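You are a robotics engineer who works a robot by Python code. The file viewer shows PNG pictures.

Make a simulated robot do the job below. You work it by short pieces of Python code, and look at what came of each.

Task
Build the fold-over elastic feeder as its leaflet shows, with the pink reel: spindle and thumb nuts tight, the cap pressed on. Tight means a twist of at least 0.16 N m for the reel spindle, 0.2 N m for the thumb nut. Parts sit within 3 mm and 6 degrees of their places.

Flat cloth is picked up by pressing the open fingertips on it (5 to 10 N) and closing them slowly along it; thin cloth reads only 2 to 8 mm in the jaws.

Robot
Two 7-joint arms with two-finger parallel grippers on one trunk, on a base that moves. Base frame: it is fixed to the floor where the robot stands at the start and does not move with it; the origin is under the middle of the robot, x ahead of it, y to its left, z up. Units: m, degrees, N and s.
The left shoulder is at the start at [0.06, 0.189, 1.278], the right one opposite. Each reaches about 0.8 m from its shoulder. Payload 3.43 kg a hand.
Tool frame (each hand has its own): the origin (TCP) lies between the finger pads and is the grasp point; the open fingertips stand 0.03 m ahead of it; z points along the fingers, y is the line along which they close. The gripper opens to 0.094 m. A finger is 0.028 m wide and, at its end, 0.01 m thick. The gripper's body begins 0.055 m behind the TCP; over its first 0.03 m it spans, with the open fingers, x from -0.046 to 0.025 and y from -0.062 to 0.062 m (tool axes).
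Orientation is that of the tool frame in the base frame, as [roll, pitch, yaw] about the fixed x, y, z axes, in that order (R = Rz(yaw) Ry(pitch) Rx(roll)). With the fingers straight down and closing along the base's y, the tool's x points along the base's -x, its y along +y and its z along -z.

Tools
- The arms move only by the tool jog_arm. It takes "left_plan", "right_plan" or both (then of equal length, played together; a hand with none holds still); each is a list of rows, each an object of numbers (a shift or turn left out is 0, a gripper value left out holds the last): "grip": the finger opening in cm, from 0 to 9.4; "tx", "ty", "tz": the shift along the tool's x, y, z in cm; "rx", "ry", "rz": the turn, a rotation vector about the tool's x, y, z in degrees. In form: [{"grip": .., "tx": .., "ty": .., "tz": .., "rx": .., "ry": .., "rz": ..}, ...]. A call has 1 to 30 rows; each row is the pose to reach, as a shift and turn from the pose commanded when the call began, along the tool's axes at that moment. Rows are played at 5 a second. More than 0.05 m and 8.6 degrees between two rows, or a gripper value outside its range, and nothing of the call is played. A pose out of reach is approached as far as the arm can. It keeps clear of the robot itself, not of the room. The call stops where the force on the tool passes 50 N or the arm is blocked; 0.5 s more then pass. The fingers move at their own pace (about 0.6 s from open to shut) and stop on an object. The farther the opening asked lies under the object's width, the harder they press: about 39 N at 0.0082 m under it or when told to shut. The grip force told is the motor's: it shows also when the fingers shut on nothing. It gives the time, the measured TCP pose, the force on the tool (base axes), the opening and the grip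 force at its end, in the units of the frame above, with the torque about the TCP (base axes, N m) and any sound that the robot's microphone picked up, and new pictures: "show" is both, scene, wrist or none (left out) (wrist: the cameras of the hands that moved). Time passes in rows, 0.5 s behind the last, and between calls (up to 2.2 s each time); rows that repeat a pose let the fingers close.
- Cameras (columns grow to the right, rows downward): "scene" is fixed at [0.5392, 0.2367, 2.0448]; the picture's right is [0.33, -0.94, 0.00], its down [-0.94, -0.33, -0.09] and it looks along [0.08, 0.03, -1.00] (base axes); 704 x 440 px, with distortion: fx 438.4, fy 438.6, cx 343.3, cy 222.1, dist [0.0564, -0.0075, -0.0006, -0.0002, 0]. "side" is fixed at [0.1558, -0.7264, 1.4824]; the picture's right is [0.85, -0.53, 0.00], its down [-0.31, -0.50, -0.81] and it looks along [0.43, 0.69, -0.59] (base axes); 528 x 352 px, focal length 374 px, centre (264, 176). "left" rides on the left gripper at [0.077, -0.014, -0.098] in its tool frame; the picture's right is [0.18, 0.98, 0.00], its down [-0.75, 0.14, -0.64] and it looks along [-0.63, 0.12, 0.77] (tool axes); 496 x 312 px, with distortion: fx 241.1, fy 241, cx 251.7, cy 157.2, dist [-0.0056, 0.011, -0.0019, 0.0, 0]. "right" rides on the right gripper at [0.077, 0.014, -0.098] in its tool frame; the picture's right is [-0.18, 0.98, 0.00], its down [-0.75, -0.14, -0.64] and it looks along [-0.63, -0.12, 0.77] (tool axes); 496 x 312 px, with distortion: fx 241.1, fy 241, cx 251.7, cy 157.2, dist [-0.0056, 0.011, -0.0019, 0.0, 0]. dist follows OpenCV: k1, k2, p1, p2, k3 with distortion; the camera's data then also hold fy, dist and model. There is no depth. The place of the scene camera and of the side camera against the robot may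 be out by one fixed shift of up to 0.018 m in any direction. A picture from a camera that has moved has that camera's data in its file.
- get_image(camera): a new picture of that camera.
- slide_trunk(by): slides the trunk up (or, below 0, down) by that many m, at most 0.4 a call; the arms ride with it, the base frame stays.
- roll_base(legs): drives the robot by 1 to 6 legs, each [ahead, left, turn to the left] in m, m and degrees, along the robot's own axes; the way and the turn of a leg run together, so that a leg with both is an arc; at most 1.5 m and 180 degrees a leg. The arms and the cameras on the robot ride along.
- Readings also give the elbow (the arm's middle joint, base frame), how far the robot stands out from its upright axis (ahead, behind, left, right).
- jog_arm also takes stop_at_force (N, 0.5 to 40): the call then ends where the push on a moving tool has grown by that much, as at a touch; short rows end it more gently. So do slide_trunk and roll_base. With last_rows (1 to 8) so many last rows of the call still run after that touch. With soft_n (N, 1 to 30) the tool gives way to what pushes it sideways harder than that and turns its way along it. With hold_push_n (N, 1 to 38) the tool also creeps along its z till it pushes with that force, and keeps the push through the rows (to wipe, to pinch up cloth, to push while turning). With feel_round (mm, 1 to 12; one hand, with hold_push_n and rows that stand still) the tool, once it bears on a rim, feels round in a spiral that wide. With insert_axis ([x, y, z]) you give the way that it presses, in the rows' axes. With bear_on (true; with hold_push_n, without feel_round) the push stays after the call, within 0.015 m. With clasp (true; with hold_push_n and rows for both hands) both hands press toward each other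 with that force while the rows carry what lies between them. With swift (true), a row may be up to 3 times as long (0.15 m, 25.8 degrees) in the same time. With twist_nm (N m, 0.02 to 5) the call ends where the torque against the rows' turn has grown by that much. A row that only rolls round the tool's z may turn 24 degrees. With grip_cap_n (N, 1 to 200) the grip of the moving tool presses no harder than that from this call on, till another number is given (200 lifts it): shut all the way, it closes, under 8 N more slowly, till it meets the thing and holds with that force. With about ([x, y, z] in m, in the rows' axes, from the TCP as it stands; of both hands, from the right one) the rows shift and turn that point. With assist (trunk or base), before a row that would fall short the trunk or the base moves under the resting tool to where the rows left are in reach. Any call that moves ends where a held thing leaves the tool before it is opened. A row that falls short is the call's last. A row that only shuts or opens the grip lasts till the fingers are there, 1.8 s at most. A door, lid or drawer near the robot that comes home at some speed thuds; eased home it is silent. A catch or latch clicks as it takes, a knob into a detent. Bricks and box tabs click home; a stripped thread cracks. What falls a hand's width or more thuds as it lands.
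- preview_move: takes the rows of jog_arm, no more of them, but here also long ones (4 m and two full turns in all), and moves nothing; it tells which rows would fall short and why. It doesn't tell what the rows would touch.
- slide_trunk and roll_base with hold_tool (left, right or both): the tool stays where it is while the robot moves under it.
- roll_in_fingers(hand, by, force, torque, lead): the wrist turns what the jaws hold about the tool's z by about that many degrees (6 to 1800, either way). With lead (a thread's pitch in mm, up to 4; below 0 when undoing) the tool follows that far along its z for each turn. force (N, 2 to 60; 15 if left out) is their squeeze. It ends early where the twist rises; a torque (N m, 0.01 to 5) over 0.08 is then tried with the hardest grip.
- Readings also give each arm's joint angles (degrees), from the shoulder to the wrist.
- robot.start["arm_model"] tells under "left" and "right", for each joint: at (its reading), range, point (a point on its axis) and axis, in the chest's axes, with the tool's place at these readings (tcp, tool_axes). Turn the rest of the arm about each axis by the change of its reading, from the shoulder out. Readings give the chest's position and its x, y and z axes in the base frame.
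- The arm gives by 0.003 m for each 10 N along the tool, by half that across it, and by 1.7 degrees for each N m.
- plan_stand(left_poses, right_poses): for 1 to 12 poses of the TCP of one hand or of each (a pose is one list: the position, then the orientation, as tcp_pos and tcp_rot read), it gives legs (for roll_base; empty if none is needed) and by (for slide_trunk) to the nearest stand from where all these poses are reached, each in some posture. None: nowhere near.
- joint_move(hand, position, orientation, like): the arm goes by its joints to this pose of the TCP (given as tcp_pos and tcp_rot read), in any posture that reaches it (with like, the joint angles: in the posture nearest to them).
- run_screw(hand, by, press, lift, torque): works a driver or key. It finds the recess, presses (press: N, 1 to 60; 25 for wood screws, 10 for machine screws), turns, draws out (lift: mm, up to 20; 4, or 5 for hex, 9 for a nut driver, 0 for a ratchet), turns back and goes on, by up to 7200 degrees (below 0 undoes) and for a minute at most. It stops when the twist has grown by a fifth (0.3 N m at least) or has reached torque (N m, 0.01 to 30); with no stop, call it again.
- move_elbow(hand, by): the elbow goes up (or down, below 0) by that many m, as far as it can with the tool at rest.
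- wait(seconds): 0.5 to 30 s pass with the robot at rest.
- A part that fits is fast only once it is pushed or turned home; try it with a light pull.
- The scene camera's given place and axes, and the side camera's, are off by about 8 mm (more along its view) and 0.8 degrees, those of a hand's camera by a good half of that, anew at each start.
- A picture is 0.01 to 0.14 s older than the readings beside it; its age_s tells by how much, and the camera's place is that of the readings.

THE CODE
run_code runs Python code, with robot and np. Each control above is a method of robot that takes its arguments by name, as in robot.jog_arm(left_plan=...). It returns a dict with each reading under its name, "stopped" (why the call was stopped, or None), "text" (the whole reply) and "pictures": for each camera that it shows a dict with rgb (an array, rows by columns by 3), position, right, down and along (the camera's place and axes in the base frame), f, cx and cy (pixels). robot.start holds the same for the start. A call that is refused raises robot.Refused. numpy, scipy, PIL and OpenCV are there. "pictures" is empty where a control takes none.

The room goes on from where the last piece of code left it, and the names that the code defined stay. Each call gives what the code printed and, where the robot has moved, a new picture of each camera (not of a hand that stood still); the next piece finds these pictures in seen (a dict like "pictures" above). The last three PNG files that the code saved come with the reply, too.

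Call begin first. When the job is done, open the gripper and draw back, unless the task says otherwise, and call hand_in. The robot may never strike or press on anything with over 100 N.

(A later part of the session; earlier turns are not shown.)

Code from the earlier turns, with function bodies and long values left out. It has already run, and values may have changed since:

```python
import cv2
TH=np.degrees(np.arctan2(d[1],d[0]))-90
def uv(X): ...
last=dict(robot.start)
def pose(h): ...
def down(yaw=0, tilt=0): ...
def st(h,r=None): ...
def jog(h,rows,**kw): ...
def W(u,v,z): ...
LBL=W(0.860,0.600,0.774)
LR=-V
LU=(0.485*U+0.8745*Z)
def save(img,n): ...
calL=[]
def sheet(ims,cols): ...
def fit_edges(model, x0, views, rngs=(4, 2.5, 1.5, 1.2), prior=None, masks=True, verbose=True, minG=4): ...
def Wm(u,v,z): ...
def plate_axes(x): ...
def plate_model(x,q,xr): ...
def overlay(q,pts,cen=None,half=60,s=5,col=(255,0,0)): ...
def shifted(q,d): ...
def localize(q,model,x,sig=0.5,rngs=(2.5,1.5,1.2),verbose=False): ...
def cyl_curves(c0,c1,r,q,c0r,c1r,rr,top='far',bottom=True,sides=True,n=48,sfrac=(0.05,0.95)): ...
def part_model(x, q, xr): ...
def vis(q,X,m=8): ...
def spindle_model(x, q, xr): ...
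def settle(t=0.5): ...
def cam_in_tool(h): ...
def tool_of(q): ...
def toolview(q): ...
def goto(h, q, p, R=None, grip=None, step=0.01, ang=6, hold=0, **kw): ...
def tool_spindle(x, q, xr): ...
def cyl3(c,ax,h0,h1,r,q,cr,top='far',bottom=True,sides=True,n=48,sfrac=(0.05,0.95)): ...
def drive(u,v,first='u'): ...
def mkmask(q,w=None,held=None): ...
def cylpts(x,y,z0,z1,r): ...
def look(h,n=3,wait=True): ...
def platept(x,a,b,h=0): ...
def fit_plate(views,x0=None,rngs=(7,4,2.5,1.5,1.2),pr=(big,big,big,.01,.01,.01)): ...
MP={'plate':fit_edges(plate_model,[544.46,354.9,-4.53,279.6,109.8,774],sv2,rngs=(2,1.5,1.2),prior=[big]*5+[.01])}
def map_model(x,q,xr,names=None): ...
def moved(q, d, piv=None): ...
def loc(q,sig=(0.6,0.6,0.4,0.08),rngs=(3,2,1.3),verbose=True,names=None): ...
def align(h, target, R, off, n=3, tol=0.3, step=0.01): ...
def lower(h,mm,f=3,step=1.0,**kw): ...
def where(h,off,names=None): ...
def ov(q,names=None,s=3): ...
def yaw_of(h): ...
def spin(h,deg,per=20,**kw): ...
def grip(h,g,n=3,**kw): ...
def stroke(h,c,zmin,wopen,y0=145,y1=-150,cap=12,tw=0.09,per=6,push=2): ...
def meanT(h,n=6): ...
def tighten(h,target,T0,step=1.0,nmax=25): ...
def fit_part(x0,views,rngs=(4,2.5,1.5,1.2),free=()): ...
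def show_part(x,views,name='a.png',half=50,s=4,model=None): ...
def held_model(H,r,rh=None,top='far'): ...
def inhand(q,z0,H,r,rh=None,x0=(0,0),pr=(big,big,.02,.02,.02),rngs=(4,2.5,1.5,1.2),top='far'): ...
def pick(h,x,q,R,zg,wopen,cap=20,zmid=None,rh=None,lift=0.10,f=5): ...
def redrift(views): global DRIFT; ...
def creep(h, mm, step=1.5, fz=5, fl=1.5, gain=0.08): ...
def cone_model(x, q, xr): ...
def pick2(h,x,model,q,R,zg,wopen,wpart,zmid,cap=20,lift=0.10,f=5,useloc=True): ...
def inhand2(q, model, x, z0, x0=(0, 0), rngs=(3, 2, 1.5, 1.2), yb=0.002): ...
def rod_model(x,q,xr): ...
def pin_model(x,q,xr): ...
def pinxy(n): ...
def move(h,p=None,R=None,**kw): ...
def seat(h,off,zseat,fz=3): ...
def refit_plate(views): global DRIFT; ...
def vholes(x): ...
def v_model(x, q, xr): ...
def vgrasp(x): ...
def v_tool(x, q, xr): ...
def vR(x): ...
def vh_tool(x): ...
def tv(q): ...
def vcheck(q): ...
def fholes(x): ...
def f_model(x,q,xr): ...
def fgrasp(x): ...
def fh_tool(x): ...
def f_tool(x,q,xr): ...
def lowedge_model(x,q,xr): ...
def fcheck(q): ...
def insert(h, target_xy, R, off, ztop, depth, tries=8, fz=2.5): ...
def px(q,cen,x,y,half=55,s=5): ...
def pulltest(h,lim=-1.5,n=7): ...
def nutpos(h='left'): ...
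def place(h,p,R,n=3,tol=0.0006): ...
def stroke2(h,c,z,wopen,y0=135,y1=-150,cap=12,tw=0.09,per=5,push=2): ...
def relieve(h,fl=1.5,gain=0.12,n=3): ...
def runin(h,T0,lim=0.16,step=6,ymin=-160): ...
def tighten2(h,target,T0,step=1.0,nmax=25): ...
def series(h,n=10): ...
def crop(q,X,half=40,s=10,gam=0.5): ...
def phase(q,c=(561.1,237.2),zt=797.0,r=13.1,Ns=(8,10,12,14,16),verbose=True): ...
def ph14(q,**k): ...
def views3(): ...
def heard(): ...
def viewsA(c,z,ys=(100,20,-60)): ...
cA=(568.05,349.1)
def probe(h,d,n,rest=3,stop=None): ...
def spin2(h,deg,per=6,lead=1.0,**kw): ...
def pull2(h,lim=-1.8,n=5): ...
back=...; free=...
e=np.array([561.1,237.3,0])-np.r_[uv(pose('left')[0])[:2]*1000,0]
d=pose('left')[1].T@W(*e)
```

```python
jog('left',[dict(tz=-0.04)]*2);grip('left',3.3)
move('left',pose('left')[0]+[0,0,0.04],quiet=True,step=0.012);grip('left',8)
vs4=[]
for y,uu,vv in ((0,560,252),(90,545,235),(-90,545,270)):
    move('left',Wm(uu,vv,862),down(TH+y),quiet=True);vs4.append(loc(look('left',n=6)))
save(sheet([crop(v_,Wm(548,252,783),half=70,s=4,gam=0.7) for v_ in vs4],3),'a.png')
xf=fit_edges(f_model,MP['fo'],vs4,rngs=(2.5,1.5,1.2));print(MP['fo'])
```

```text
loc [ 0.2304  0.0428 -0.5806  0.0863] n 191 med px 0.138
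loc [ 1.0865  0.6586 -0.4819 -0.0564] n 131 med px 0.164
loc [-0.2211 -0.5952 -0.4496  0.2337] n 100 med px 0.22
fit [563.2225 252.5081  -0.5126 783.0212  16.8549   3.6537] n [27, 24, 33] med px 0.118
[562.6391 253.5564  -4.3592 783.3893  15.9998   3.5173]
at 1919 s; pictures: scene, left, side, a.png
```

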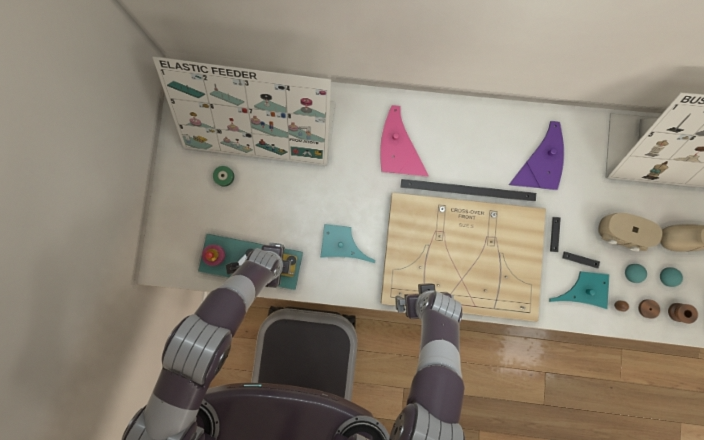

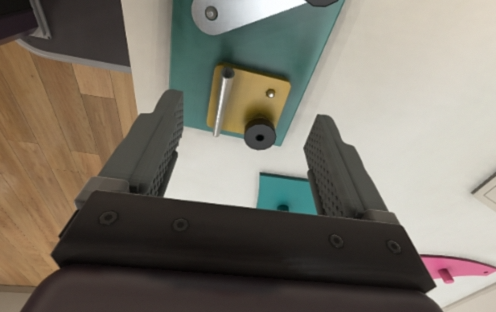

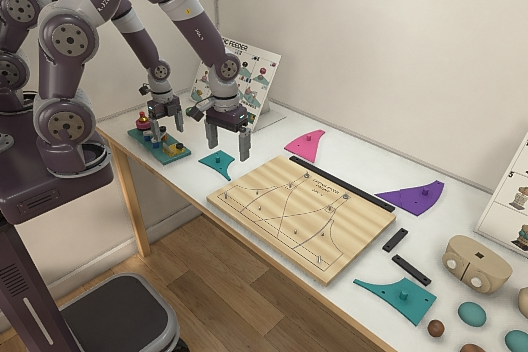

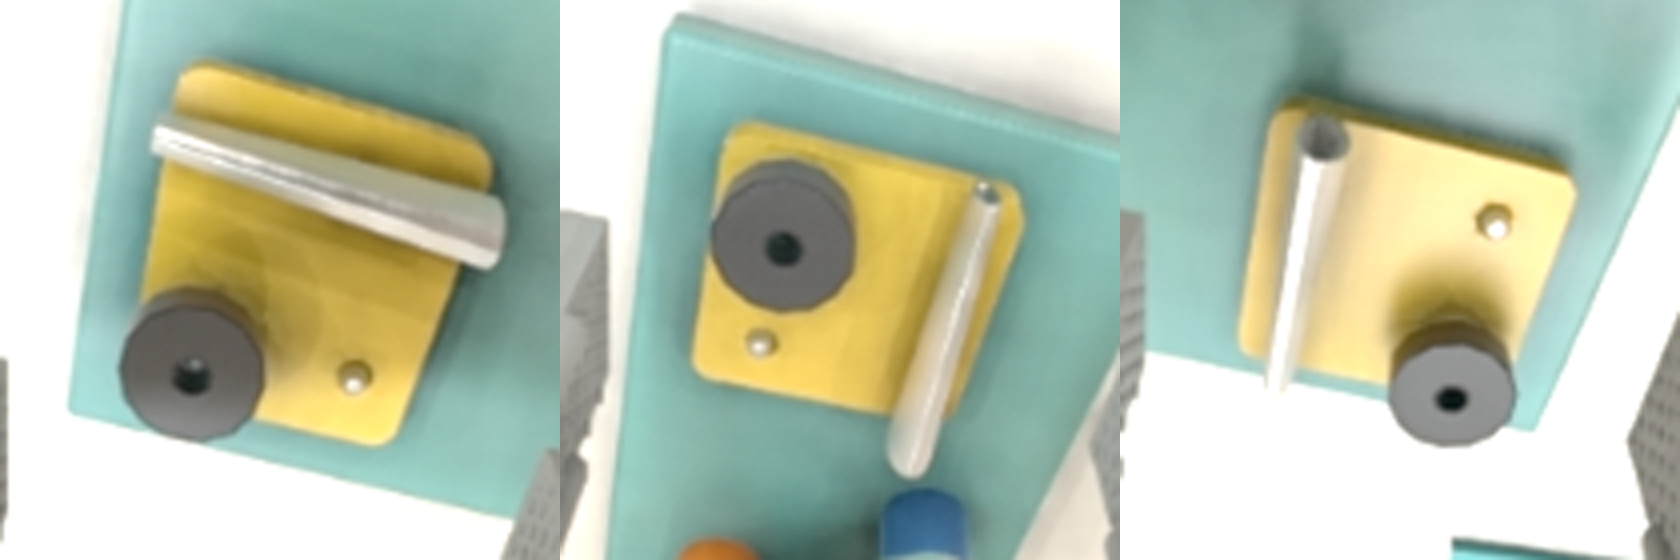

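```python
for k,v in list(globals().items()):
    if isinstance(v,dict) and 'rgb' in v: print(k,'view',np.round(uv(np.array(v['position'])),2),np.round(uv(np.array(v['along'])),2))
    elif isinstance(v,(list,tuple)) and len(v) and isinstance(v[0],dict) and 'rgb' in v[0]: print(k,'views',[ (tuple(np.round(uv(np.array(a['position'])),2).tolist()),round(a['along'][2],2)) for a in v][:6])
    elif isinstance(v,np.ndarray) and v.ndim==3: print(k,v.shape)
import os;print(os.listdir('.'))
```

```text
S view [0.58 0.1  2.04] [ 0.09  0.01 -1.  ]
Sd view [-0.02 -0.74  1.48] [ 0.58  0.57 -0.59]
L view [0.33 0.36 1.15] [ 0.64 -0.03 -0.77]
R view [0.28 0.01 1.13] [ 0.58 -0.26 -0.77]
q view [0.55 0.32 0.93] [ 0.11 -0.64 -0.76]
calL views [((0.66, 0.35, 1.03), np.float64(-0.26)), ((0.69, 0.45, 1.05), np.float64(-0.37)), ((0.65, 0.3, 1.05), np.float64(-0.31)), ((0.69, 0.24, 1.01), np.float64(-0.18)), ((0.76, 0.2, 1.07), np.float64(-0.41)), ((0.73, 0.23, 1.09), np.float64(-0.51))]
svL views [((0.48, 0.37, 1.03), np.float64(-0.77)), ((0.52, 0.34, 1.02), np.float64(-0.77)), ((0.57, 0.32, 1.02), np.float64(-0.77)), ((0.61, 0.33, 1.03), np.float64(-0.77)), ((0.52, 0.29, 1.02), np.float64(-0.77)), ((0.45, 0.37, 1.0), np.float64(-0.77))]
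bL views [((0.52, -0.2, 1.07), np.float64(-0.77)), ((0.58, -0.27, 1.04), np.float64(-0.77)), ((0.67, -0.29, 1.07), np.float64(-0.77)), ((0.71, -0.21, 1.05), np.float64(-0.76)), ((0.53, -0.24, 1.02), np.float64(-0.77)), ((0.55, -0.12, 1.06), np.float64(-0.76))]
bR views [((0.52, -0.26, 1.07), np.float64(-0.77)), ((0.58, -0.19, 1.04), np.float64(-0.77)), ((0.67, -0.17, 1.07), np.float64(-0.77)), ((0.71, -0.25, 1.05), np.float64(-0.77)), ((0.53, -0.22, 1.02), np.float64(-0.76)), ((0.55, -0.34, 1.06), np.float64(-0.76))]
vs views [((0.55, 0.32, 0.96), np.float64(-0.76)), ((0.48, 0.24, 0.96), np.float64(-0.76)), ((0.54, 0.16, 0.96), np.float64(-0.76))]
sv views [((0.48, 0.37, 1.03), np.float64(-0.76)), ((0.51, 0.33, 1.02), np.float64(-0.76)), ((0.57, 0.32, 1.02), np.float64(-0.76)), ((0.62, 0.33, 1.03), np.float64(-0.76)), ((0.52, 0.28, 1.02), np.float64(-0.76)), ((0.45, 0.37, 1.0), np.float64(-0.76))]
sv2 views [((0.48, 0.37, 1.03), np.float64(-0.76)), ((0.51, 0.33, 1.02), np.float64(-0.76)), ((0.57, 0.32, 1.02), np.float64(-0.76)), ((0.62, 0.33, 1.03), np.float64(-0.76)), ((0.52, 0.28, 1.02), np.float64(-0.76)), ((0.45, 0.37, 1.0), np.float64(-0.76))]
allv views [((0.66, 0.36, 1.03), np.float64(-0.25)), ((0.68, 0.45, 1.06), np.float64(-0.36)), ((0.65, 0.3, 1.06), np.float64(-0.3)), ((0.69, 0.24, 1.01), np.float64(-0.17)), ((0.76, 0.2, 1.07), np.float64(-0.41)), ((0.72, 0.23, 1.09), np.float64(-0.5))]
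spv views [((0.69, 0.07, 1.05), np.float64(-0.76)), ((0.8, 0.05, 1.0), np.float64(-0.76)), ((0.81, 0.04, 0.99), np.float64(-0.76)), ((0.89, -0.04, 0.99), np.float64(-0.76)), ((0.96, -0.04, 0.99), np.float64(-0.76))]
qc view [ 0.83 -0.47  1.03] [ 0.12 -0.63 -0.76]
q0 view [ 0.96 -0.03  0.89] [-0.12  0.63 -0.76]
q1 view [0.57 0.15 0.94] [-0.11  0.64 -0.76]
q2 view [0.65 0.53 0.91] [-0.12  0.64 -0.76]
qq view [0.47 0.45 1.03] [ 0.65  0.01 -0.76]
tq view [ 0.08 -0.03 -0.1 ] [-0.59  0.27  0.76]
pv views [((0.52, 0.36, 1.04), np.float64(-0.76)), ((0.46, 0.39, 0.97), np.float64(-0.76)), ((0.57, 0.34, 0.96), np.float64(-0.76)), ((0.65, 0.39, 0.96), np.float64(-0.76))]
pv2 views [((0.52, 0.36, 1.04), np.float64(-0.76)), ((0.46, 0.39, 0.97), np.float64(-0.76)), ((0.57, 0.34, 0.96), np.float64(-0.76)), ((0.65, 0.39, 0.96), np.float64(-0.76))]
qd view [0.64 0.48 1.  ] [-0.12  0.64 -0.76]
qa view [0.49 0.32 0.94] [ 0.62  0.21 -0.76]
qb view [0.49 0.36 0.94] [ 0.64 -0.12 -0.76]
vv2 views [((0.44, 0.45, 1.0), np.float64(-0.76)), ((0.53, 0.38, 1.0), np.float64(-0.76)), ((0.59, 0.41, 1.0), np.float64(-0.76))]
qs views [((0.49, 0.45, 0.89), np.float64(-0.75)), ((0.49, 0.45, 0.9), np.float64(-0.76)), ((0.49, 0.45, 1.02), np.float64(-0.76))]
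v1 view [0.52 0.34 1.02] [ 0.62  0.18 -0.76]
v2 views [((0.45, 0.37, 1.03), np.float64(-0.76)), ((0.53, 0.25, 1.02), np.float64(-0.76)), ((0.51, 0.43, 1.03), np.float64(-0.76))]
v3 view [0.46 0.45 1.01] [ 0.64  0.02 -0.77]
cv_ views [((0.54, 0.42, 1.0), np.float64(-0.76)), ((0.5, 0.47, 1.01), np.float64(-0.76)), ((0.46, 0.53, 1.0), np.float64(-0.76))]
qn view [0.48 0.54 1.01] [ 0.64  0.06 -0.76]
sv3 views [((0.47, 0.46, 1.01), np.float64(-0.76)), ((0.56, 0.32, 1.01), np.float64(-0.76))]
cp_ views [((0.66, 0.03, 1.0), np.float64(-0.76)), ((0.62, 0.1, 0.96), np.float64(-0.76)), ((0.65, 0.16, 0.96), np.float64(-0.76))]
pn views [((0.47, 0.34, 0.99), np.float64(-0.76)), ((0.5, 0.25, 0.99), np.float64(-0.76)), ((0.59, 0.29, 0.99), np.float64(-0.76)), ((0.62, 0.37, 0.99), np.float64(-0.76))]
pn2 views [((0.47, 0.34, 0.99), np.float64(-0.76)), ((0.5, 0.25, 0.99), np.float64(-0.76)), ((0.59, 0.29, 0.99), np.float64(-0.76)), ((0.62, 0.37, 0.99), np.float64(-0.76))]
qa_ view [0.43 0.32 1.  ] [ 0.65  0.01 -0.76]
w1 view [0.49 0.37 1.02] [ 0.64 -0.13 -0.76]
w2 view [0.5  0.42 1.02] [ 0.21  0.61 -0.76]
qo view [ 0.54 -0.64  1.03] [ 0.64 -0.11 -0.76]
ov_ views [((0.54, -0.64, 1.03), np.float64(-0.76)), ((0.59, -0.59, 1.01), np.float64(-0.76)), ((0.66, -0.57, 0.99), np.float64(-0.76))]
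rv views [((0.49, 0.23, 1.02), np.float64(-0.76)), ((0.48, 0.33, 1.0), np.float64(-0.76))]
qr view [0.53 0.18 1.  ] [ 0.16  0.62 -0.76]
pv3 views [((0.45, 0.37, 1.03), np.float64(-0.76)), ((0.53, 0.25, 1.02), np.float64(-0.76)), ((0.51, 0.43, 1.03), np.float64(-0.76))]
vv_ views [((0.64, 0.34, 0.98), np.float64(-0.76)), ((0.72, 0.25, 0.97), np.float64(-0.76)), ((0.69, 0.41, 0.97), np.float64(-0.76))]
cv3 views [((0.46, 0.38, 1.01), np.float64(-0.76)), ((0.51, 0.25, 1.01), np.float64(-0.76))]
fv views [((0.74, -0.58, 1.01), np.float64(-0.76)), ((0.79, -0.5, 1.0), np.float64(-0.76)), ((0.86, -0.48, 0.99), np.float64(-0.76))]
f1 view [0.53 0.12 1.02] [ 0.15  0.63 -0.76]
f2 view [0.53 0.18 0.96] [ 0.16  0.63 -0.76]
tst views [((0.57, 0.32, 1.02), np.float64(-0.76)), ((0.62, 0.33, 1.03), np.float64(-0.76)), ((0.52, 0.28, 1.02), np.float64(-0.76)), ((0.55, 0.42, 1.02), np.float64(-0.76)), ((0.61, 0.42, 1.03), np.float64(-0.76))]
q_ view [0.49 0.23 1.02] [ 0.53  0.37 -0.76]
pv4 views [((0.45, 0.3, 1.01), np.float64(-0.76)), ((0.52, 0.38, 1.0), np.float64(-0.76)), ((0.55, 0.19, 1.0), np.float64(-0.76))]
nv views [((0.64, 0.36, 1.0), np.float64(-0.76)), ((0.58, 0.45, 0.97), np.float64(-0.76))]
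w3 view [0.4  0.53 1.  ] [ 0.64  0.06 -0.76]
vs2 views [((0.55, 0.32, 0.95), np.float64(-0.76)), ((0.48, 0.24, 0.96), np.float64(-0.76)), ((0.55, 0.16, 0.96), np.float64(-0.76))]
vs3 views [((0.48, 0.28, 0.98), np.float64(-0.76)), ((0.51, 0.35, 0.98), np.float64(-0.76)), ((0.53, 0.21, 0.98), np.float64(-0.76)), ((0.61, 0.23, 0.98), np.float64(-0.76))]
va views [((0.6, 0.27, 0.99), np.float64(-0.76)), ((0.5, 0.31, 0.99), np.float64(-0.76)), ((0.52, 0.41, 0.99), np.float64(-0.76))]
vs4 views [((0.48, 0.24, 0.96), np.float64(-0.76)), ((0.56, 0.15, 0.96), np.float64(-0.76)), ((0.53, 0.35, 0.96), np.float64(-0.76))]
['now.json', '.link', '.new', 'a.png', '.mark', 'c.png', '.shown', 'printed.txt', 'pics', 'b.png']
at 1919 s; pictures: none, as the robot has not moved
```

```python
print(len(calL),np.linalg.norm(LR),np.linalg.norm(LU),uv(LBL))
ims=[cv2.resize(np.asarray(p_['rgb'])[:200].astype(np.uint8),None,fx=1.8,fy=1.8,interpolation=cv2.INTER_CUBIC) for p_ in calL[:8]]
save(sheet(ims,2),'a.png')
```

```text
11 1.0 0.9999876249234287 [0.86  0.6   0.774]
at 1919 s; pictures: a.png
```

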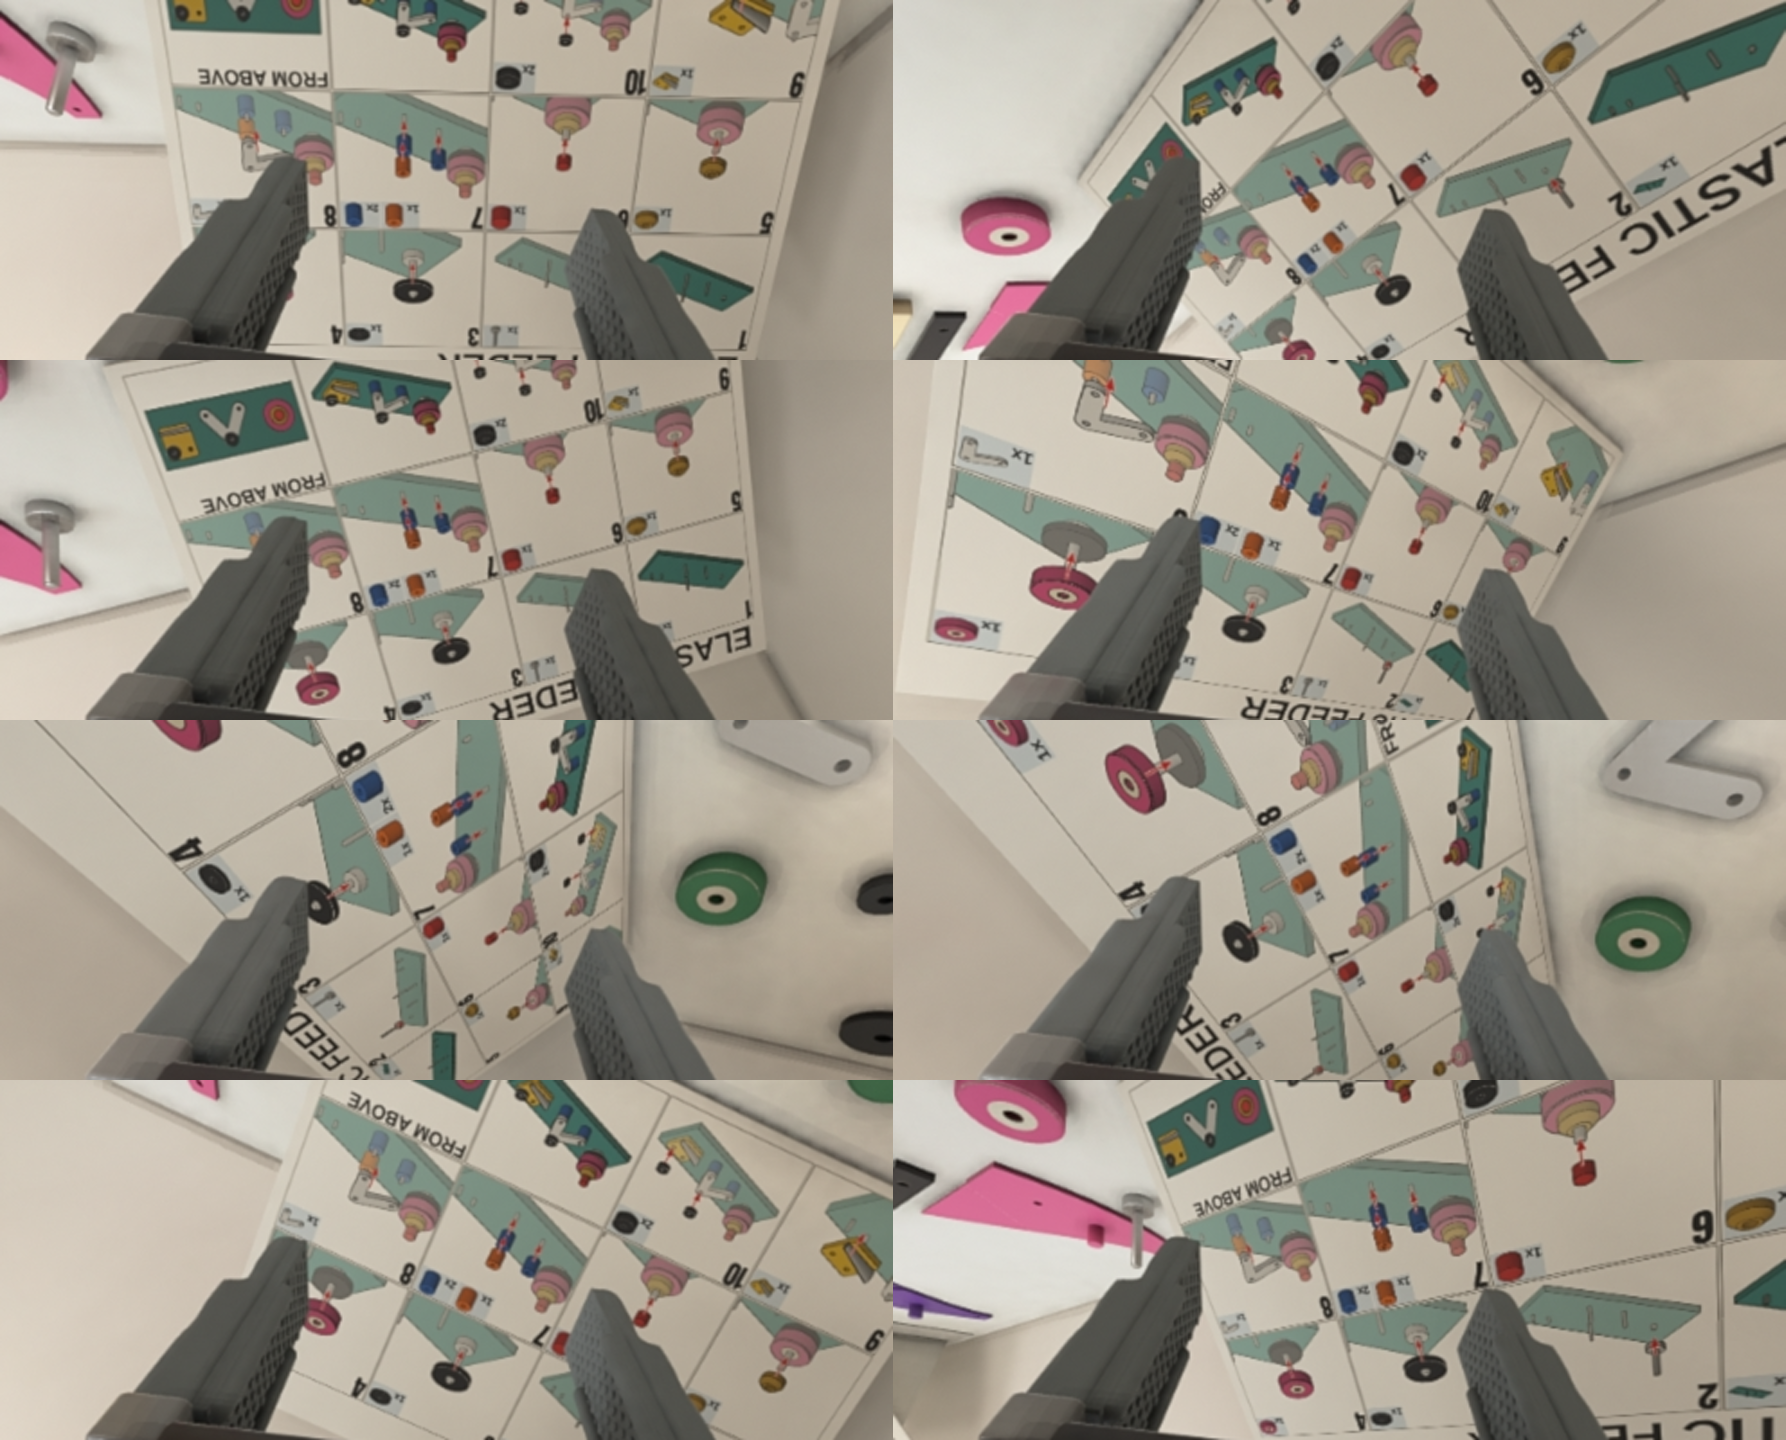

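```python
move('left',Wm(548,269,865),down(TH-94),quiet=True);grip('left',0,4,grip_cap_n=15)
q=align('left',Wm(548,270,838),down(TH-94),[0,0,0],n=2,tol=0.7)
r=jog('left',[dict(tz=0.25*i) for i in range(1,12)],stop_at_force=3);st('left')
if r['stopped'] and pose('left')[0][2]<0.817:
    r=jog('left',[dict(tz=0)]*14,hold_push_n=18);st('left');print(heard(),r.get('heard'))
qq=look('left');save(crop(qq,Wm(548,262,790),half=80,s=5,gam=0.8),'a.png')
jog('left',[dict(tz=-0.5),dict(tz=-1.5),dict(tz=-3),dict(tz=-4.5)]);st('left')
```

```text
loc [ 0.2968  0.0622 -0.7418  0.0614] n 70 med px 0.255
  off by (uv mm) [  0.5007   1.2505 -26.5343] deg [-0.0684 -0.1782  0.0129]
loc [ 0.374  -0.3838 -0.4583  0.1868] n 72 med px 0.233
  off by (uv mm) [-0.2441 -0.9326  0.1379] deg [-0.2485  0.2607 -0.1121]
loc [-0.8343 -0.2734 -0.6554  0.0834] n 72 med px 0.23
  off by (uv mm) [-0.4103  0.3521 -0.3583] deg [ 0.3547 -0.1773 -0.0178]
STOPPED stopped in row 11 (left hand): the force on the tool changed by as much as was asked; the commanded pose now lies on the row's line, as far along as the tool got
left pos [0.4707 0.39   0.8145] uv [0.5489 0.269  0.8145] rot [-179.8, 0.3, 99.5] F [0.4, -0.1, -0.5] T [0.03, -0.02, 0.01] w 0.0 g 0.0 J [-17.3, 38.6, 37.7, 83.9, 1.0, 19.8, -77.2] stop stopped in row 11 (left hand): the force on the tool changed by as much as was asked; the commanded pose now lies on the row's line, as far along as the tool got
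left pos [0.4707 0.3898 0.8143] uv [0.5489 0.2688 0.8143] rot [-180.0, 0.0, 99.4] F [-3.5, 0.0, 17.6] T [0.07, 0.08, 0.04] w 0.0 g 0.0 J [-17.5, 38.9, 37.6, 83.6, 0.2, 19.8, -76.3] stop None
snap None
left pos [0.4703 0.3901 0.8514] uv [0.5486 0.2692 0.8514] rot [-180.0, 0.1, 99.4] F [-0.4, -1.2, 0.6] T [-0.01, 0.0, 0.01] w 0.0 g 0.1 J [-17.5, 32.6, 36.6, 87.6, 0.4, 23.0, -76.4] stop None
at 1935 s; pictures: scene, left, side, a.png
```

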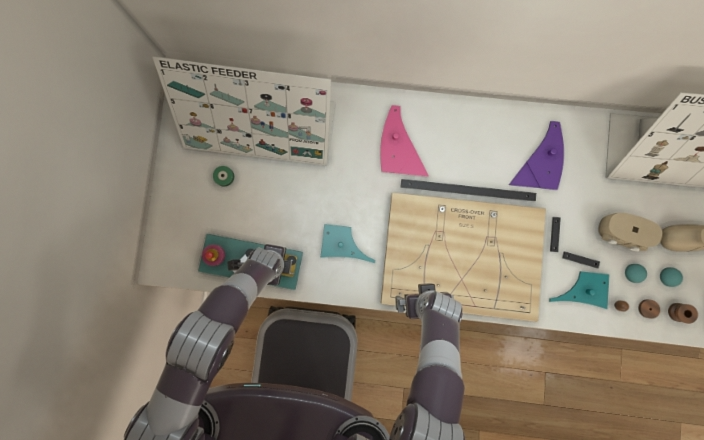

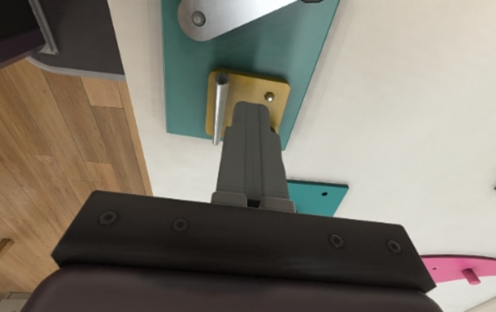

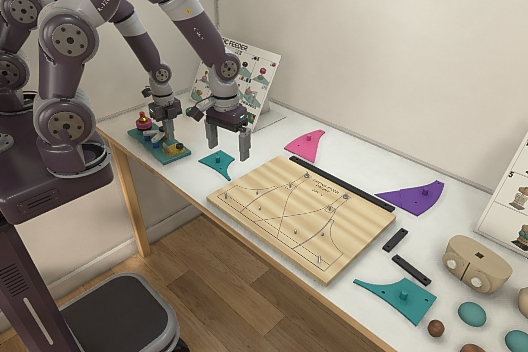

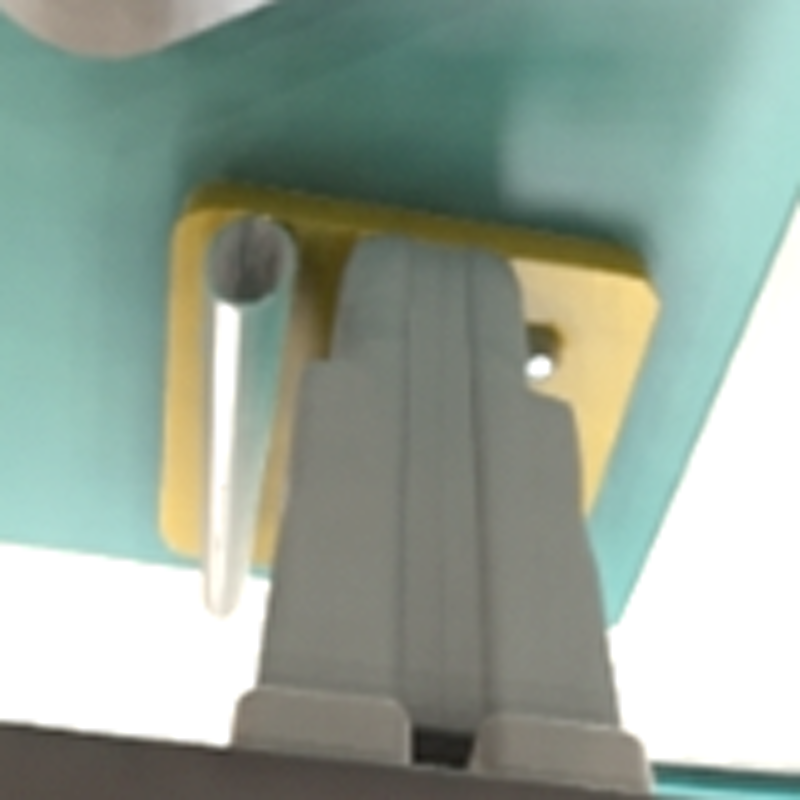

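```python
move('left',Wm(561,237.4,858),down(TH+20),quiet=True,grip=3.3);grip('left',3.3)
q=align('left',Wm(561.0,237.3,840),down(TH+20),[0,0,0],n=3,tol=0.4)
jog('left',[dict(tz=0.6),dict(tz=1.2),dict(tz=1.8),dict(tz=1.8)]);st('left')
grip('left',0,5,grip_cap_n=25);st('left');relieve('left',fl=1.5)
spin('left',yaw_of('left')-138,per=8);st('left')
y=yaw_of('left');r=spin('left',300,per=6,hold_push_n=2,twist_nm=0.15);st('left');fwd=(y-yaw_of('left'))%360;print('fwd',fwd)
print(pull2('left'));st('left')
```

```text
loc [-0.204  -0.8618 -0.3346  0.1282] n 213 med px 0.214
  off by (uv mm) [  0.6239  -0.5159 -19.1466] deg [ 0.2754 -0.1545 -0.3258]
loc [ 0.2073 -0.4498 -0.3499  0.0541] n 159 med px 0.18
  off by (uv mm) [ 0.7935  1.2955 -0.1843] deg [-0.1363  0.1362  0.1613]
loc [ 0.745  -1.1547 -0.0838  0.03  ] n 159 med px 0.168
  off by (uv mm) [-0.8313 -0.106   0.6348] deg [-0.1602  0.1281  0.1598]
loc [ 0.3005 -1.3007  0.1167  0.0231] n 165 med px 0.211
  off by (uv mm) [ 0.0572  0.8769 -0.735 ] deg [ 0.0095 -0.3941 -0.3527]
left pos [0.4896 0.3631 0.8224] uv [0.561  0.2384 0.8224] rot [179.8, -0.4, -146.1] F [0.6, -0.4, -0.5] T [-0.03, -0.04, 0.0] w 0.033 g 0.1 J [-21.1, 41.0, 34.7, 80.1, 0.2, 24.5, 41.7] stop None
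left pos [0.4894 0.3627 0.8228] uv [0.5607 0.238  0.8228] rot [179.8, 0.0, -146.2] F [-0.5, -0.8, 0.7] T [-0.04, -0.04, 0.02] w 0.0256 g 22.9 J [-21.3, 40.8, 34.8, 80.3, -0.3, 24.1, 42.2] stop None
F [-0.0667 -0.7    -0.2667] T [-0.0067 -0.01   -0.01  ]
left pos [0.4894 0.3629 0.8226] uv [0.5608 0.2382 0.8226] rot [179.6, 0.2, -28.7] F [0.9, -0.4, -0.1] T [-0.06, -0.02, 0.0] w 0.0256 g 23.3 J [-21.0, 40.9, 34.7, 80.3, 0.9, 24.2, 158.4] stop None
left pos [0.4896 0.3619 0.8211] uv [0.5607 0.2372 0.8211] rot [180.0, 0.4, 31.6] F [-2.4, -2.0, 2.1] T [-0.08, 0.07, 0.03] w 0.0256 g 23.2 J [-21.1, 41.1, 35.0, 79.7, 0.6, 24.5, -141.0] stop None
fwd 299.70000000000005
(True, 4, -3.1)
left pos [0.4896 0.3619 0.8211] uv [0.5607 0.2372 0.8211] rot [180.0, 0.4, 31.6] F [-2.7, -1.7, -0.6] T [-0.1, 0.02, -0.07] w 0.0256 g 23.1 J [-21.1, 41.0, 35.0, 79.8, 0.6, 24.4, -141.0] stop None
at 1967 s; pictures: scene, left, side
```

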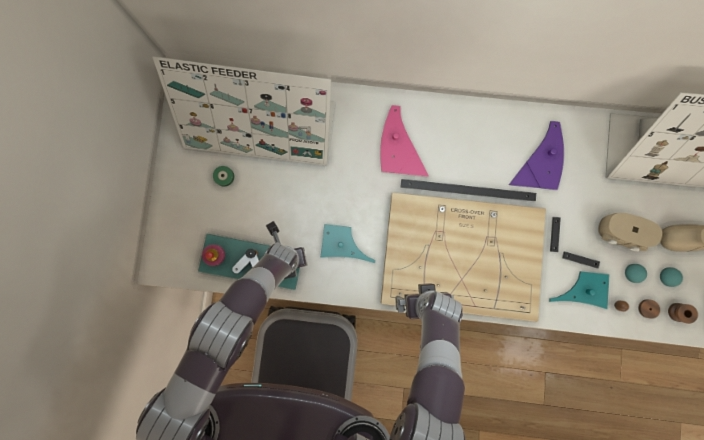

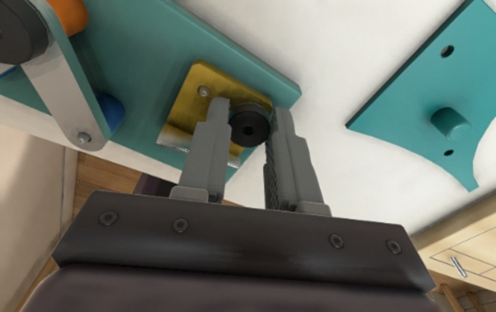

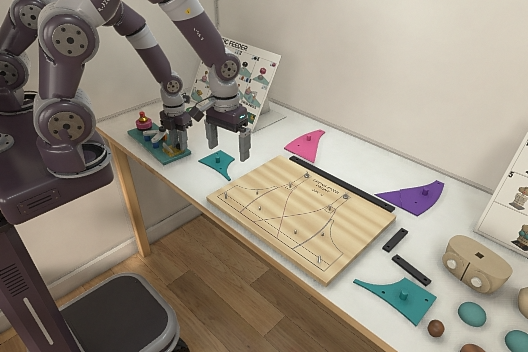

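```python
for k in range(3):
    grip('left',3.25);spin('left',yaw_of('left')-135,per=15)
    place('left',Wm(560.9,237.5,821.3-0.85*k),down(TH+135),n=3)
    grip('left',0,5,grip_cap_n=25);relieve('left',fl=2,n=2)
    y=yaw_of('left');r=spin2('left',297,per=6,twist_nm=0.2);fwd+=(y-yaw_of('left'))%360;st('left');print('fwd',fwd)
    if r['stopped']:break
```

```text
F [ 0.9667 -0.6     2.7333] T [ 0.0033 -0.04    0.0267]
left pos [0.4889 0.3624 0.8229] uv [0.5602 0.2379 0.8229] rot [-179.9, 0.1, 31.2] F [-2.5, 0.7, 2.7] T [-0.06, -0.01, 0.01] w 0.0248 g 23.1 J [-21.3, 41.1, 34.5, 80.3, 0.0, 24.1, -140.5] stop None
fwd 597.1
F [-1.8333 -2.1333 -0.0667] T [-0.08    0.0767 -0.0133]
left pos [0.4886 0.3614 0.8205] uv [0.5596 0.237  0.8205] rot [179.8, 0.3, 31.7] F [-2.7, -2.7, 0.8] T [0.09, 0.0, 0.0] w 0.0252 g 20.4 J [-21.1, 40.6, 36.1, 79.2, 0.9, 24.0, -141.2] stop None
fwd 894.2
F [-2.1    -2.3     0.3333] T [ 0.0467 -0.01   -0.02  ]
left pos [0.4898 0.3618 0.8179] uv [0.5609 0.2371 0.8179] rot [-179.7, -0.3, 31.1] F [3.8, -3.4, -0.1] T [0.03, 0.03, 0.06] w 0.025 g 22.1 J [-21.5, 41.3, 34.9, 80.2, -1.0, 23.5, -139.4] stop None
fwd 1191.2
at 2038 s; pictures: scene, left, side
```

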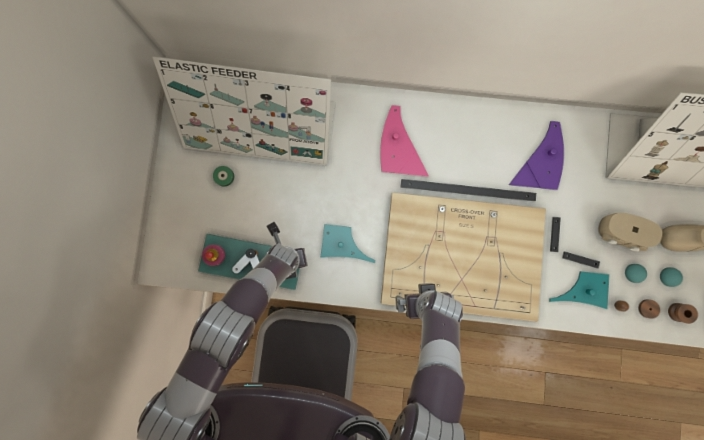

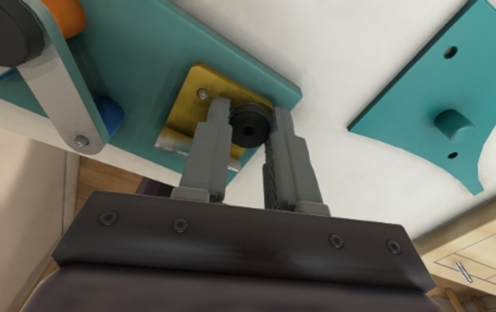

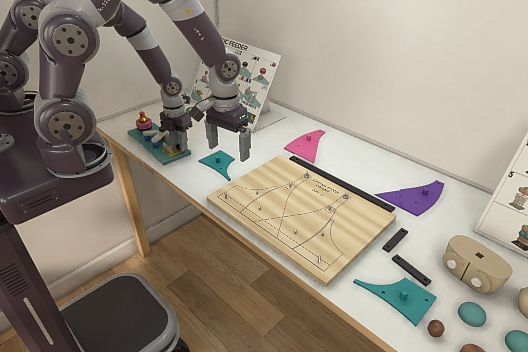

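```python
grip('left',3.25);y0_=yaw_of('left')+270;spin('left',-270,per=15)
place('left',Wm(560.9,237.5,818.8),down(TH+y0_),n=4)
grip('left',0,5,grip_cap_n=200);relieve('left',fl=1.5,n=3);st('left')
ys=yaw_of('left');print('start yaw',ys,'fwd',fwd)
probe('left',6,45,rest=1,stop=lambda e,r: e>0.2 or r.mean()>0.15)
print('fwd now',fwd+(ys-yaw_of('left'))%360)
```

```text
F [ 0.6    -1.1333  0.6   ] T [ 0.0233 -0.02    0.0167]
left pos [0.489  0.3631 0.8209] uv [0.5604 0.2385 0.8209] rot [-179.9, 0.3, -58.6] F [0.2, -1.5, 0.4] T [0.0, -0.03, 0.02] w 0.0259 g 39.4 J [-21.3, 41.0, 35.2, 80.0, -0.7, 23.8, 130.2] stop None
start yaw 107.86039227822783 fwd 1191.2
yaw 101.9 end 0.07 rest [-0.01] w 0.0259 z 0.8209 F [1.5 0.2 0.3] sdTxy [0. 0.] snap
yaw 96.1 end 0.03 rest [0.04] w 0.0259 z 0.8209 F [ 2.2 -0.6  2.3] sdTxy [0. 0.] snap
yaw 90.0 end 0.01 rest [0.01] w 0.0259 z 0.8208 F [ 1.  -0.9  3. ] sdTxy [0. 0.] snap
yaw 84.4 end 0.04 rest [0.04] w 0.0259 z 0.8208 F [ 1.1 -0.8  1.9] sdTxy [0. 0.] snap
yaw 78.1 end 0.04 rest [0.02] w 0.0259 z 0.8208 F [ 0.3 -0.4  2.6] sdTxy [0. 0.] snap
yaw 72.3 end 0.02 rest [0.03] w 0.0259 z 0.8208 F [4.6 0.3 1.8] sdTxy [0. 0.] snap
yaw 66.3 end 0.03 rest [0.01] w 0.0259 z 0.8189 F [ 2.1 -0.3  0.3] sdTxy [0. 0.] snap
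yaw 59.7 end 0.04 rest [0.] w 0.0259 z 0.8189 F [ 1.7 -0.3 -0.1] sdTxy [0. 0.] snap
yaw 54.2 end 0.05 rest [0.01] w 0.0259 z 0.8188 F [ 1.3 -0.8  0.6] sdTxy [0. 0.] snap
yaw 48.1 end 0.04 rest [-0.04] w 0.0259 z 0.8188 F [ 0.8 -0.1  2.8] sdTxy [0. 0.] snap
yaw 42.2 end 0.00 rest [0.] w 0.0259 z 0.8188 F [ 2.  -0.2  3.1] sdTxy [0. 0.] snap
yaw 36.3 end 0.05 rest [0.05] w 0.0259 z 0.8188 F [4.  0.7 0.3] sdTxy [0. 0.] snap
yaw 30.1 end 0.05 rest [0.02] w 0.0259 z 0.8188 F [ 1.9 -3.4  2.8] sdTxy [0. 0.] snap
yaw 24.0 end 0.02 rest [0.01] w 0.0259 z 0.8188 F [ 1.4 -0.6  2.7] sdTxy [0. 0.] snap
yaw 18.2 end 0.02 rest [0.04] w 0.0259 z 0.8187 F [ 1.9 -0.6  2.9] sdTxy [0. 0.] snap
yaw 12.1 end 0.01 rest [0.02] w 0.0259 z 0.8187 F [ 2.3 -4.1 -0.7] sdTxy [0. 0.] snap
yaw 6.1 end 0.02 rest [0.01] w 0.0259 z 0.8187 F [ 1.5 -1.4  0. ] sdTxy [0. 0.] snap
yaw 0.2 end 0.00 rest [0.03] w 0.0259 z 0.8187 F [ 1.2 -1.  -0.3] sdTxy [0. 0.] snap
yaw -5.9 end 0.06 rest [0.05] w 0.0259 z 0.8191 F [ 0.9 -4.2  1.1] sdTxy [0. 0.] snap
yaw -11.8 end 0.01 rest [0.] w 0.0259 z 0.8191 F [ 0.9 -1.1  3. ] sdTxy [0. 0.] snap
yaw -17.7 end 0.01 rest [0.03] w 0.0259 z 0.819 F [ 1.1 -0.1 -1. ] sdTxy [0. 0.] snap
yaw -23.9 end 0.03 rest [0.] w 0.0259 z 0.819 F [ 0.7 -4.7 -0.3] sdTxy [0. 0.] snap
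yaw -29.9 end 0.00 rest [0.01] w 0.0259 z 0.819 F [ 1.7 -3.5  0.5] sdTxy [0. 0.] snap
yaw -35.8 end 0.05 rest [0.01] w 0.0259 z 0.8198 F [ 2.  -3.9  0.2] sdTxy [0. 0.] snap
yaw -42.0 end -0.03 rest [-0.03] w 0.0259 z 0.8198 F [ 1.2 -0.3 -0.1] sdTxy [0. 0.] snap
yaw -48.0 end 0.03 rest [0.04] w 0.0259 z 0.8198 F [ 1.1 -0.4  0.7] sdTxy [0. 0.] snap
yaw -53.9 end -0.01 rest [0.01] w 0.0259 z 0.8197 F [ 1.5 -0.2 -0.7] sdTxy [0. 0.] snap
yaw -59.9 end 0.05 rest [0.01] w 0.0259 z 0.8197 F [-3.6 -1.7  0.3] sdTxy [0. 0.] snap
yaw -65.9 end 0.05 rest [-0.03] w 0.0259 z 0.8197 F [-2.9 -1.4  2.9] sdTxy [0. 0.] snap
yaw -72.0 end 0.00 rest [0.03] w 0.0259 z 0.8197 F [-1.7 -4.4  0.3] sdTxy [0. 0.] snap
yaw -78.0 end 0.01 rest [0.01] w 0.0259 z 0.8197 F [ 0.7 -0.6  0.5] sdTxy [0. 0.] snap
yaw -84.0 end 0.06 rest [0.05] w 0.0259 z 0.8177 F [-1.8 -2.8 -1.3] sdTxy [0. 0.] snap
yaw -90.0 end -0.03 rest [0.05] w 0.0259 z 0.8176 F [-2.3 -2.3  0.8] sdTxy [0. 0.] snap
yaw -96.0 end 0.00 rest [0.04] w 0.0259 z 0.8176 F [-1.8 -2.6  0.5] sdTxy [0. 0.] snap
yaw -101.8 end 0.05 rest [0.03] w 0.0259 z 0.8176 F [-1.5 -2.9 -0.5] sdTxy [0. 0.] snap
yaw -107.8 end 0.02 rest [0.05] w 0.0259 z 0.8176 F [-1.9 -2.8  0.2] sdTxy [0. 0.] snap
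yaw -113.7 end 0.05 rest [0.05] w 0.0259 z 0.8176 F [-1.8 -2.2 -1.1] sdTxy [0. 0.] snap
yaw -120.2 end 0.04 rest [0.07] w 0.0259 z 0.819 F [-2.4  1.1  0.3] sdTxy [0. 0.] snap
yaw -125.9 end 0.07 rest [0.07] w 0.0259 z 0.819 F [-2.2 -2.2  0.3] sdTxy [0. 0.] snap
yaw -132.1 end 0.09 rest [0.03] w 0.0259 z 0.819 F [-2.6  0.9  1.1] sdTxy [0. 0.] snap
yaw -137.8 end 0.11 rest [0.07] w 0.0259 z 0.8189 F [-2.1  0.7  0.1] sdTxy [0. 0.] snap
yaw -144.1 end 0.12 rest [0.03] w 0.0259 z 0.8189 F [-2.4 -2.5  0. ] sdTxy [0. 0.] snap
yaw -149.9 end 0.11 rest [0.06] w 0.0259 z 0.8189 F [-2.5  1.2 -0.5] sdTxy [0. 0.] snap
yaw -155.9 end 0.13 rest [0.02] w 0.0259 z 0.8193 F [-4.9  0.6  1.3] sdTxy [0. 0.] snap
yaw -162.0 end 0.08 rest [0.05] w 0.0259 z 0.8193 F [-2.9  0.9  0.4] sdTxy [0. 0.] snap
fwd now 1461.1
at 2108 s; pictures: scene, side
```

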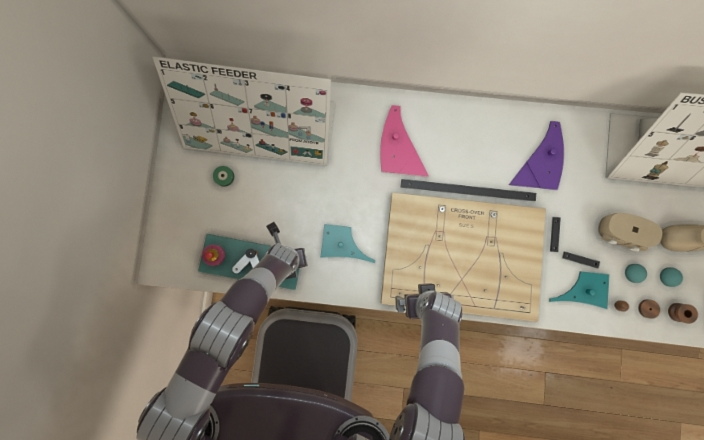

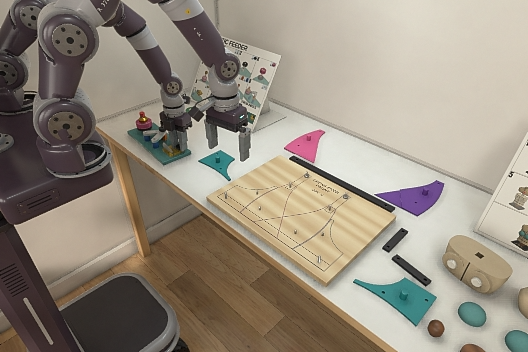

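```python
fwdB=1461
grip('left',3.25);yB=yaw_of('left')
move('left',pose('left')[0]+[0,0,0.045],quiet=True,step=0.012)
spin('left',-66,per=15);grip('left',4.0)
move('left',Wm(cA[0],cA[1],885),down(TH-96),quiet=True)
q=align('left',Wm(cA[0],cA[1],860),down(TH-96),[0,0,0],n=2,tol=0.5)
jog('left',[dict(tz=0.6),dict(tz=1.2),dict(tz=1.8),dict(tz=1.8)]);st('left')
grip('left',0,5,grip_cap_n=200);relieve('left',fl=1.5);series('left',4)
yA0=yaw_of('left')
probe('left',-2,24,rest=3)
```

```text
loc [-0.2117 -0.4983 -0.4334  0.4299] n 164 med px 0.211
  off by (uv mm) [  0.2517   2.1941 -23.9245] deg [-0.0624  0.1073 -0.3968]
loc [-0.4736 -0.2797 -0.3916  0.451 ] n 158 med px 0.177
  off by (uv mm) [-0.8582 -1.0899 -0.5041] deg [-0.0169 -0.0703  0.1241]
loc [ 0.0105  0.0192 -0.9218  0.4193] n 155 med px 0.246
  off by (uv mm) [-0.7157  0.2649 -0.232 ] deg [-0.0898 -0.1827  0.1771]
left pos [0.4712 0.471  0.8426] uv [0.5684 0.3476 0.8426] rot [-179.9, -0.1, 96.9] F [0.7, -0.5, 0.6] T [0.0, -0.02, 0.0] w 0.0397 g 0.1 J [-5.5, 34.7, 36.4, 86.1, -0.1, 22.9, -90.4] stop None
F [-0.2333 -0.4333  0.5333] T [-0.02    0.0067  0.02  ]
yaw -96.6 w 0.0258 z 0.8426 Tz [0.   0.01 0.02 0.05] meanF [ 0.5   -0.625  0.   ] Txy [-0.0025  0.005 ] sd [0.0083 0.0218]
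yaw -94.7 end -0.13 rest [-0.15 -0.12 -0.12] w 0.0257 z 0.8416 F [ 1.3 -0.5 -0.1] sdTxy [0.01 0.01] snap
yaw -92.0 end -0.11 rest [0.01 0.05 0.12] w 0.0251 z 0.8416 F [ 1.9 -1.  -0.1] sdTxy [0.02 0.02] snap
yaw -90.3 end -0.15 rest [-0.1  -0.08  0.01] w 0.0248 z 0.8416 F [ 1.3 -0.9  2.9] sdTxy [0.05 0.02] snap
yaw -88.7 end -0.26 rest [-0.22 -0.21 -0.25] w 0.0247 z 0.8416 F [ 0.8 -0.8  2.8] sdTxy [0.02 0.04] snap
yaw -86.6 end -0.32 rest [-0.19 -0.17 -0.21] w 0.0245 z 0.8416 F [ 1.1 -2.1 -0.2] sdTxy [0.01 0.02] snap
yaw -84.7 end -0.32 rest [-0.27 -0.23 -0.22] w 0.0245 z 0.8416 F [ 1.  -1.7 -0. ] sdTxy [0.02 0.01] snap
yaw -82.8 end -0.27 rest [-0.25 -0.25 -0.23] w 0.0245 z 0.8416 F [0.1 2.3 2.3] sdTxy [0.01 0.01] snap
yaw -81.0 end -0.29 rest [-0.29 -0.27 -0.26] w 0.0245 z 0.8416 F [-0.2  1.6 -0.1] sdTxy [0.01 0.01] snap
yaw -78.9 end -0.28 rest [-0.23 -0.19 -0.24] w 0.0245 z 0.8416 F [0.5 1.7 0.6] sdTxy [0.01 0.01] snap
yaw -76.9 end -0.23 rest [-0.25 -0.16 -0.21] w 0.0245 z 0.8416 F [ 1.4 -1.9  0.3] sdTxy [0.01 0.01] snap
yaw -74.7 end -0.20 rest [-0.23 -0.19 -0.22] w 0.0245 z 0.8416 F [0.2 2.3 2.2] sdTxy [0.02 0.02] snap
yaw -72.5 end -0.19 rest [-0.22 -0.16 -0.2 ] w 0.0245 z 0.8416 F [-0.   2.   2.5] sdTxy [0.   0.02] snap
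yaw -70.5 end -0.16 rest [-0.2  -0.15 -0.11] w 0.0245 z 0.8416 F [0.6 1.  1.7] sdTxy [0.01 0.03] snap
yaw -68.7 end -0.14 rest [-0.13 -0.12 -0.11] w 0.0245 z 0.8416 F [-1.5 -2.5  2.9] sdTxy [0.02 0.01] snap
yaw -66.5 end -0.11 rest [-0.12 -0.12 -0.09] w 0.0245 z 0.8417 F [ 0.8 -1.3 -0.3] sdTxy [0.03 0.04] snap
yaw -64.5 end -0.05 rest [-0.05 -0.07 -0.09] w 0.0245 z 0.8417 F [-0.3  1.9  2.7] sdTxy [0.   0.04] snap
yaw -62.5 end -0.08 rest [-0.04 -0.07 -0.04] w 0.0245 z 0.8417 F [-1.3 -1.7  2.7] sdTxy [0.   0.01] snap
yaw -60.4 end -0.07 rest [-0.05 -0.05 -0.04] w 0.0245 z 0.8417 F [-1.1 -2.2  2.6] sdTxy [0.03 0.02] snap
yaw -58.5 end 0.01 rest [-0.04 -0.02  0.  ] w 0.0245 z 0.8417 F [ 1.5 -2.   0.1] sdTxy [0.03 0.  ] snap
yaw -56.4 end 0.01 rest [-0.04  0.   -0.03] w 0.0245 z 0.8417 F [ 0.9 -1.6  0. ] sdTxy [0.02 0.02] snap
yaw -54.3 end -0.05 rest [ 0.   -0.01 -0.02] w 0.0245 z 0.8417 F [ 1.4 -1.7 -0. ] sdTxy [0.01 0.02] snap
yaw -52.6 end -0.04 rest [0.02 0.   0.  ] w 0.0245 z 0.8417 F [-0.2  1.4 -0.1] sdTxy [0.   0.01] snap
yaw -50.3 end -0.07 rest [-0.06  0.02 -0.01] w 0.0245 z 0.8417 F [-0.1  1.7 -0.1] sdTxy [0.01 0.01] snap
yaw -48.6 end -0.05 rest [-0.03  0.02 -0.03] w 0.0245 z 0.8417 F [-0.1  2.1  2.6] sdTxy [0. 0.] snap
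at 2174 s; pictures: scene, left, side
```

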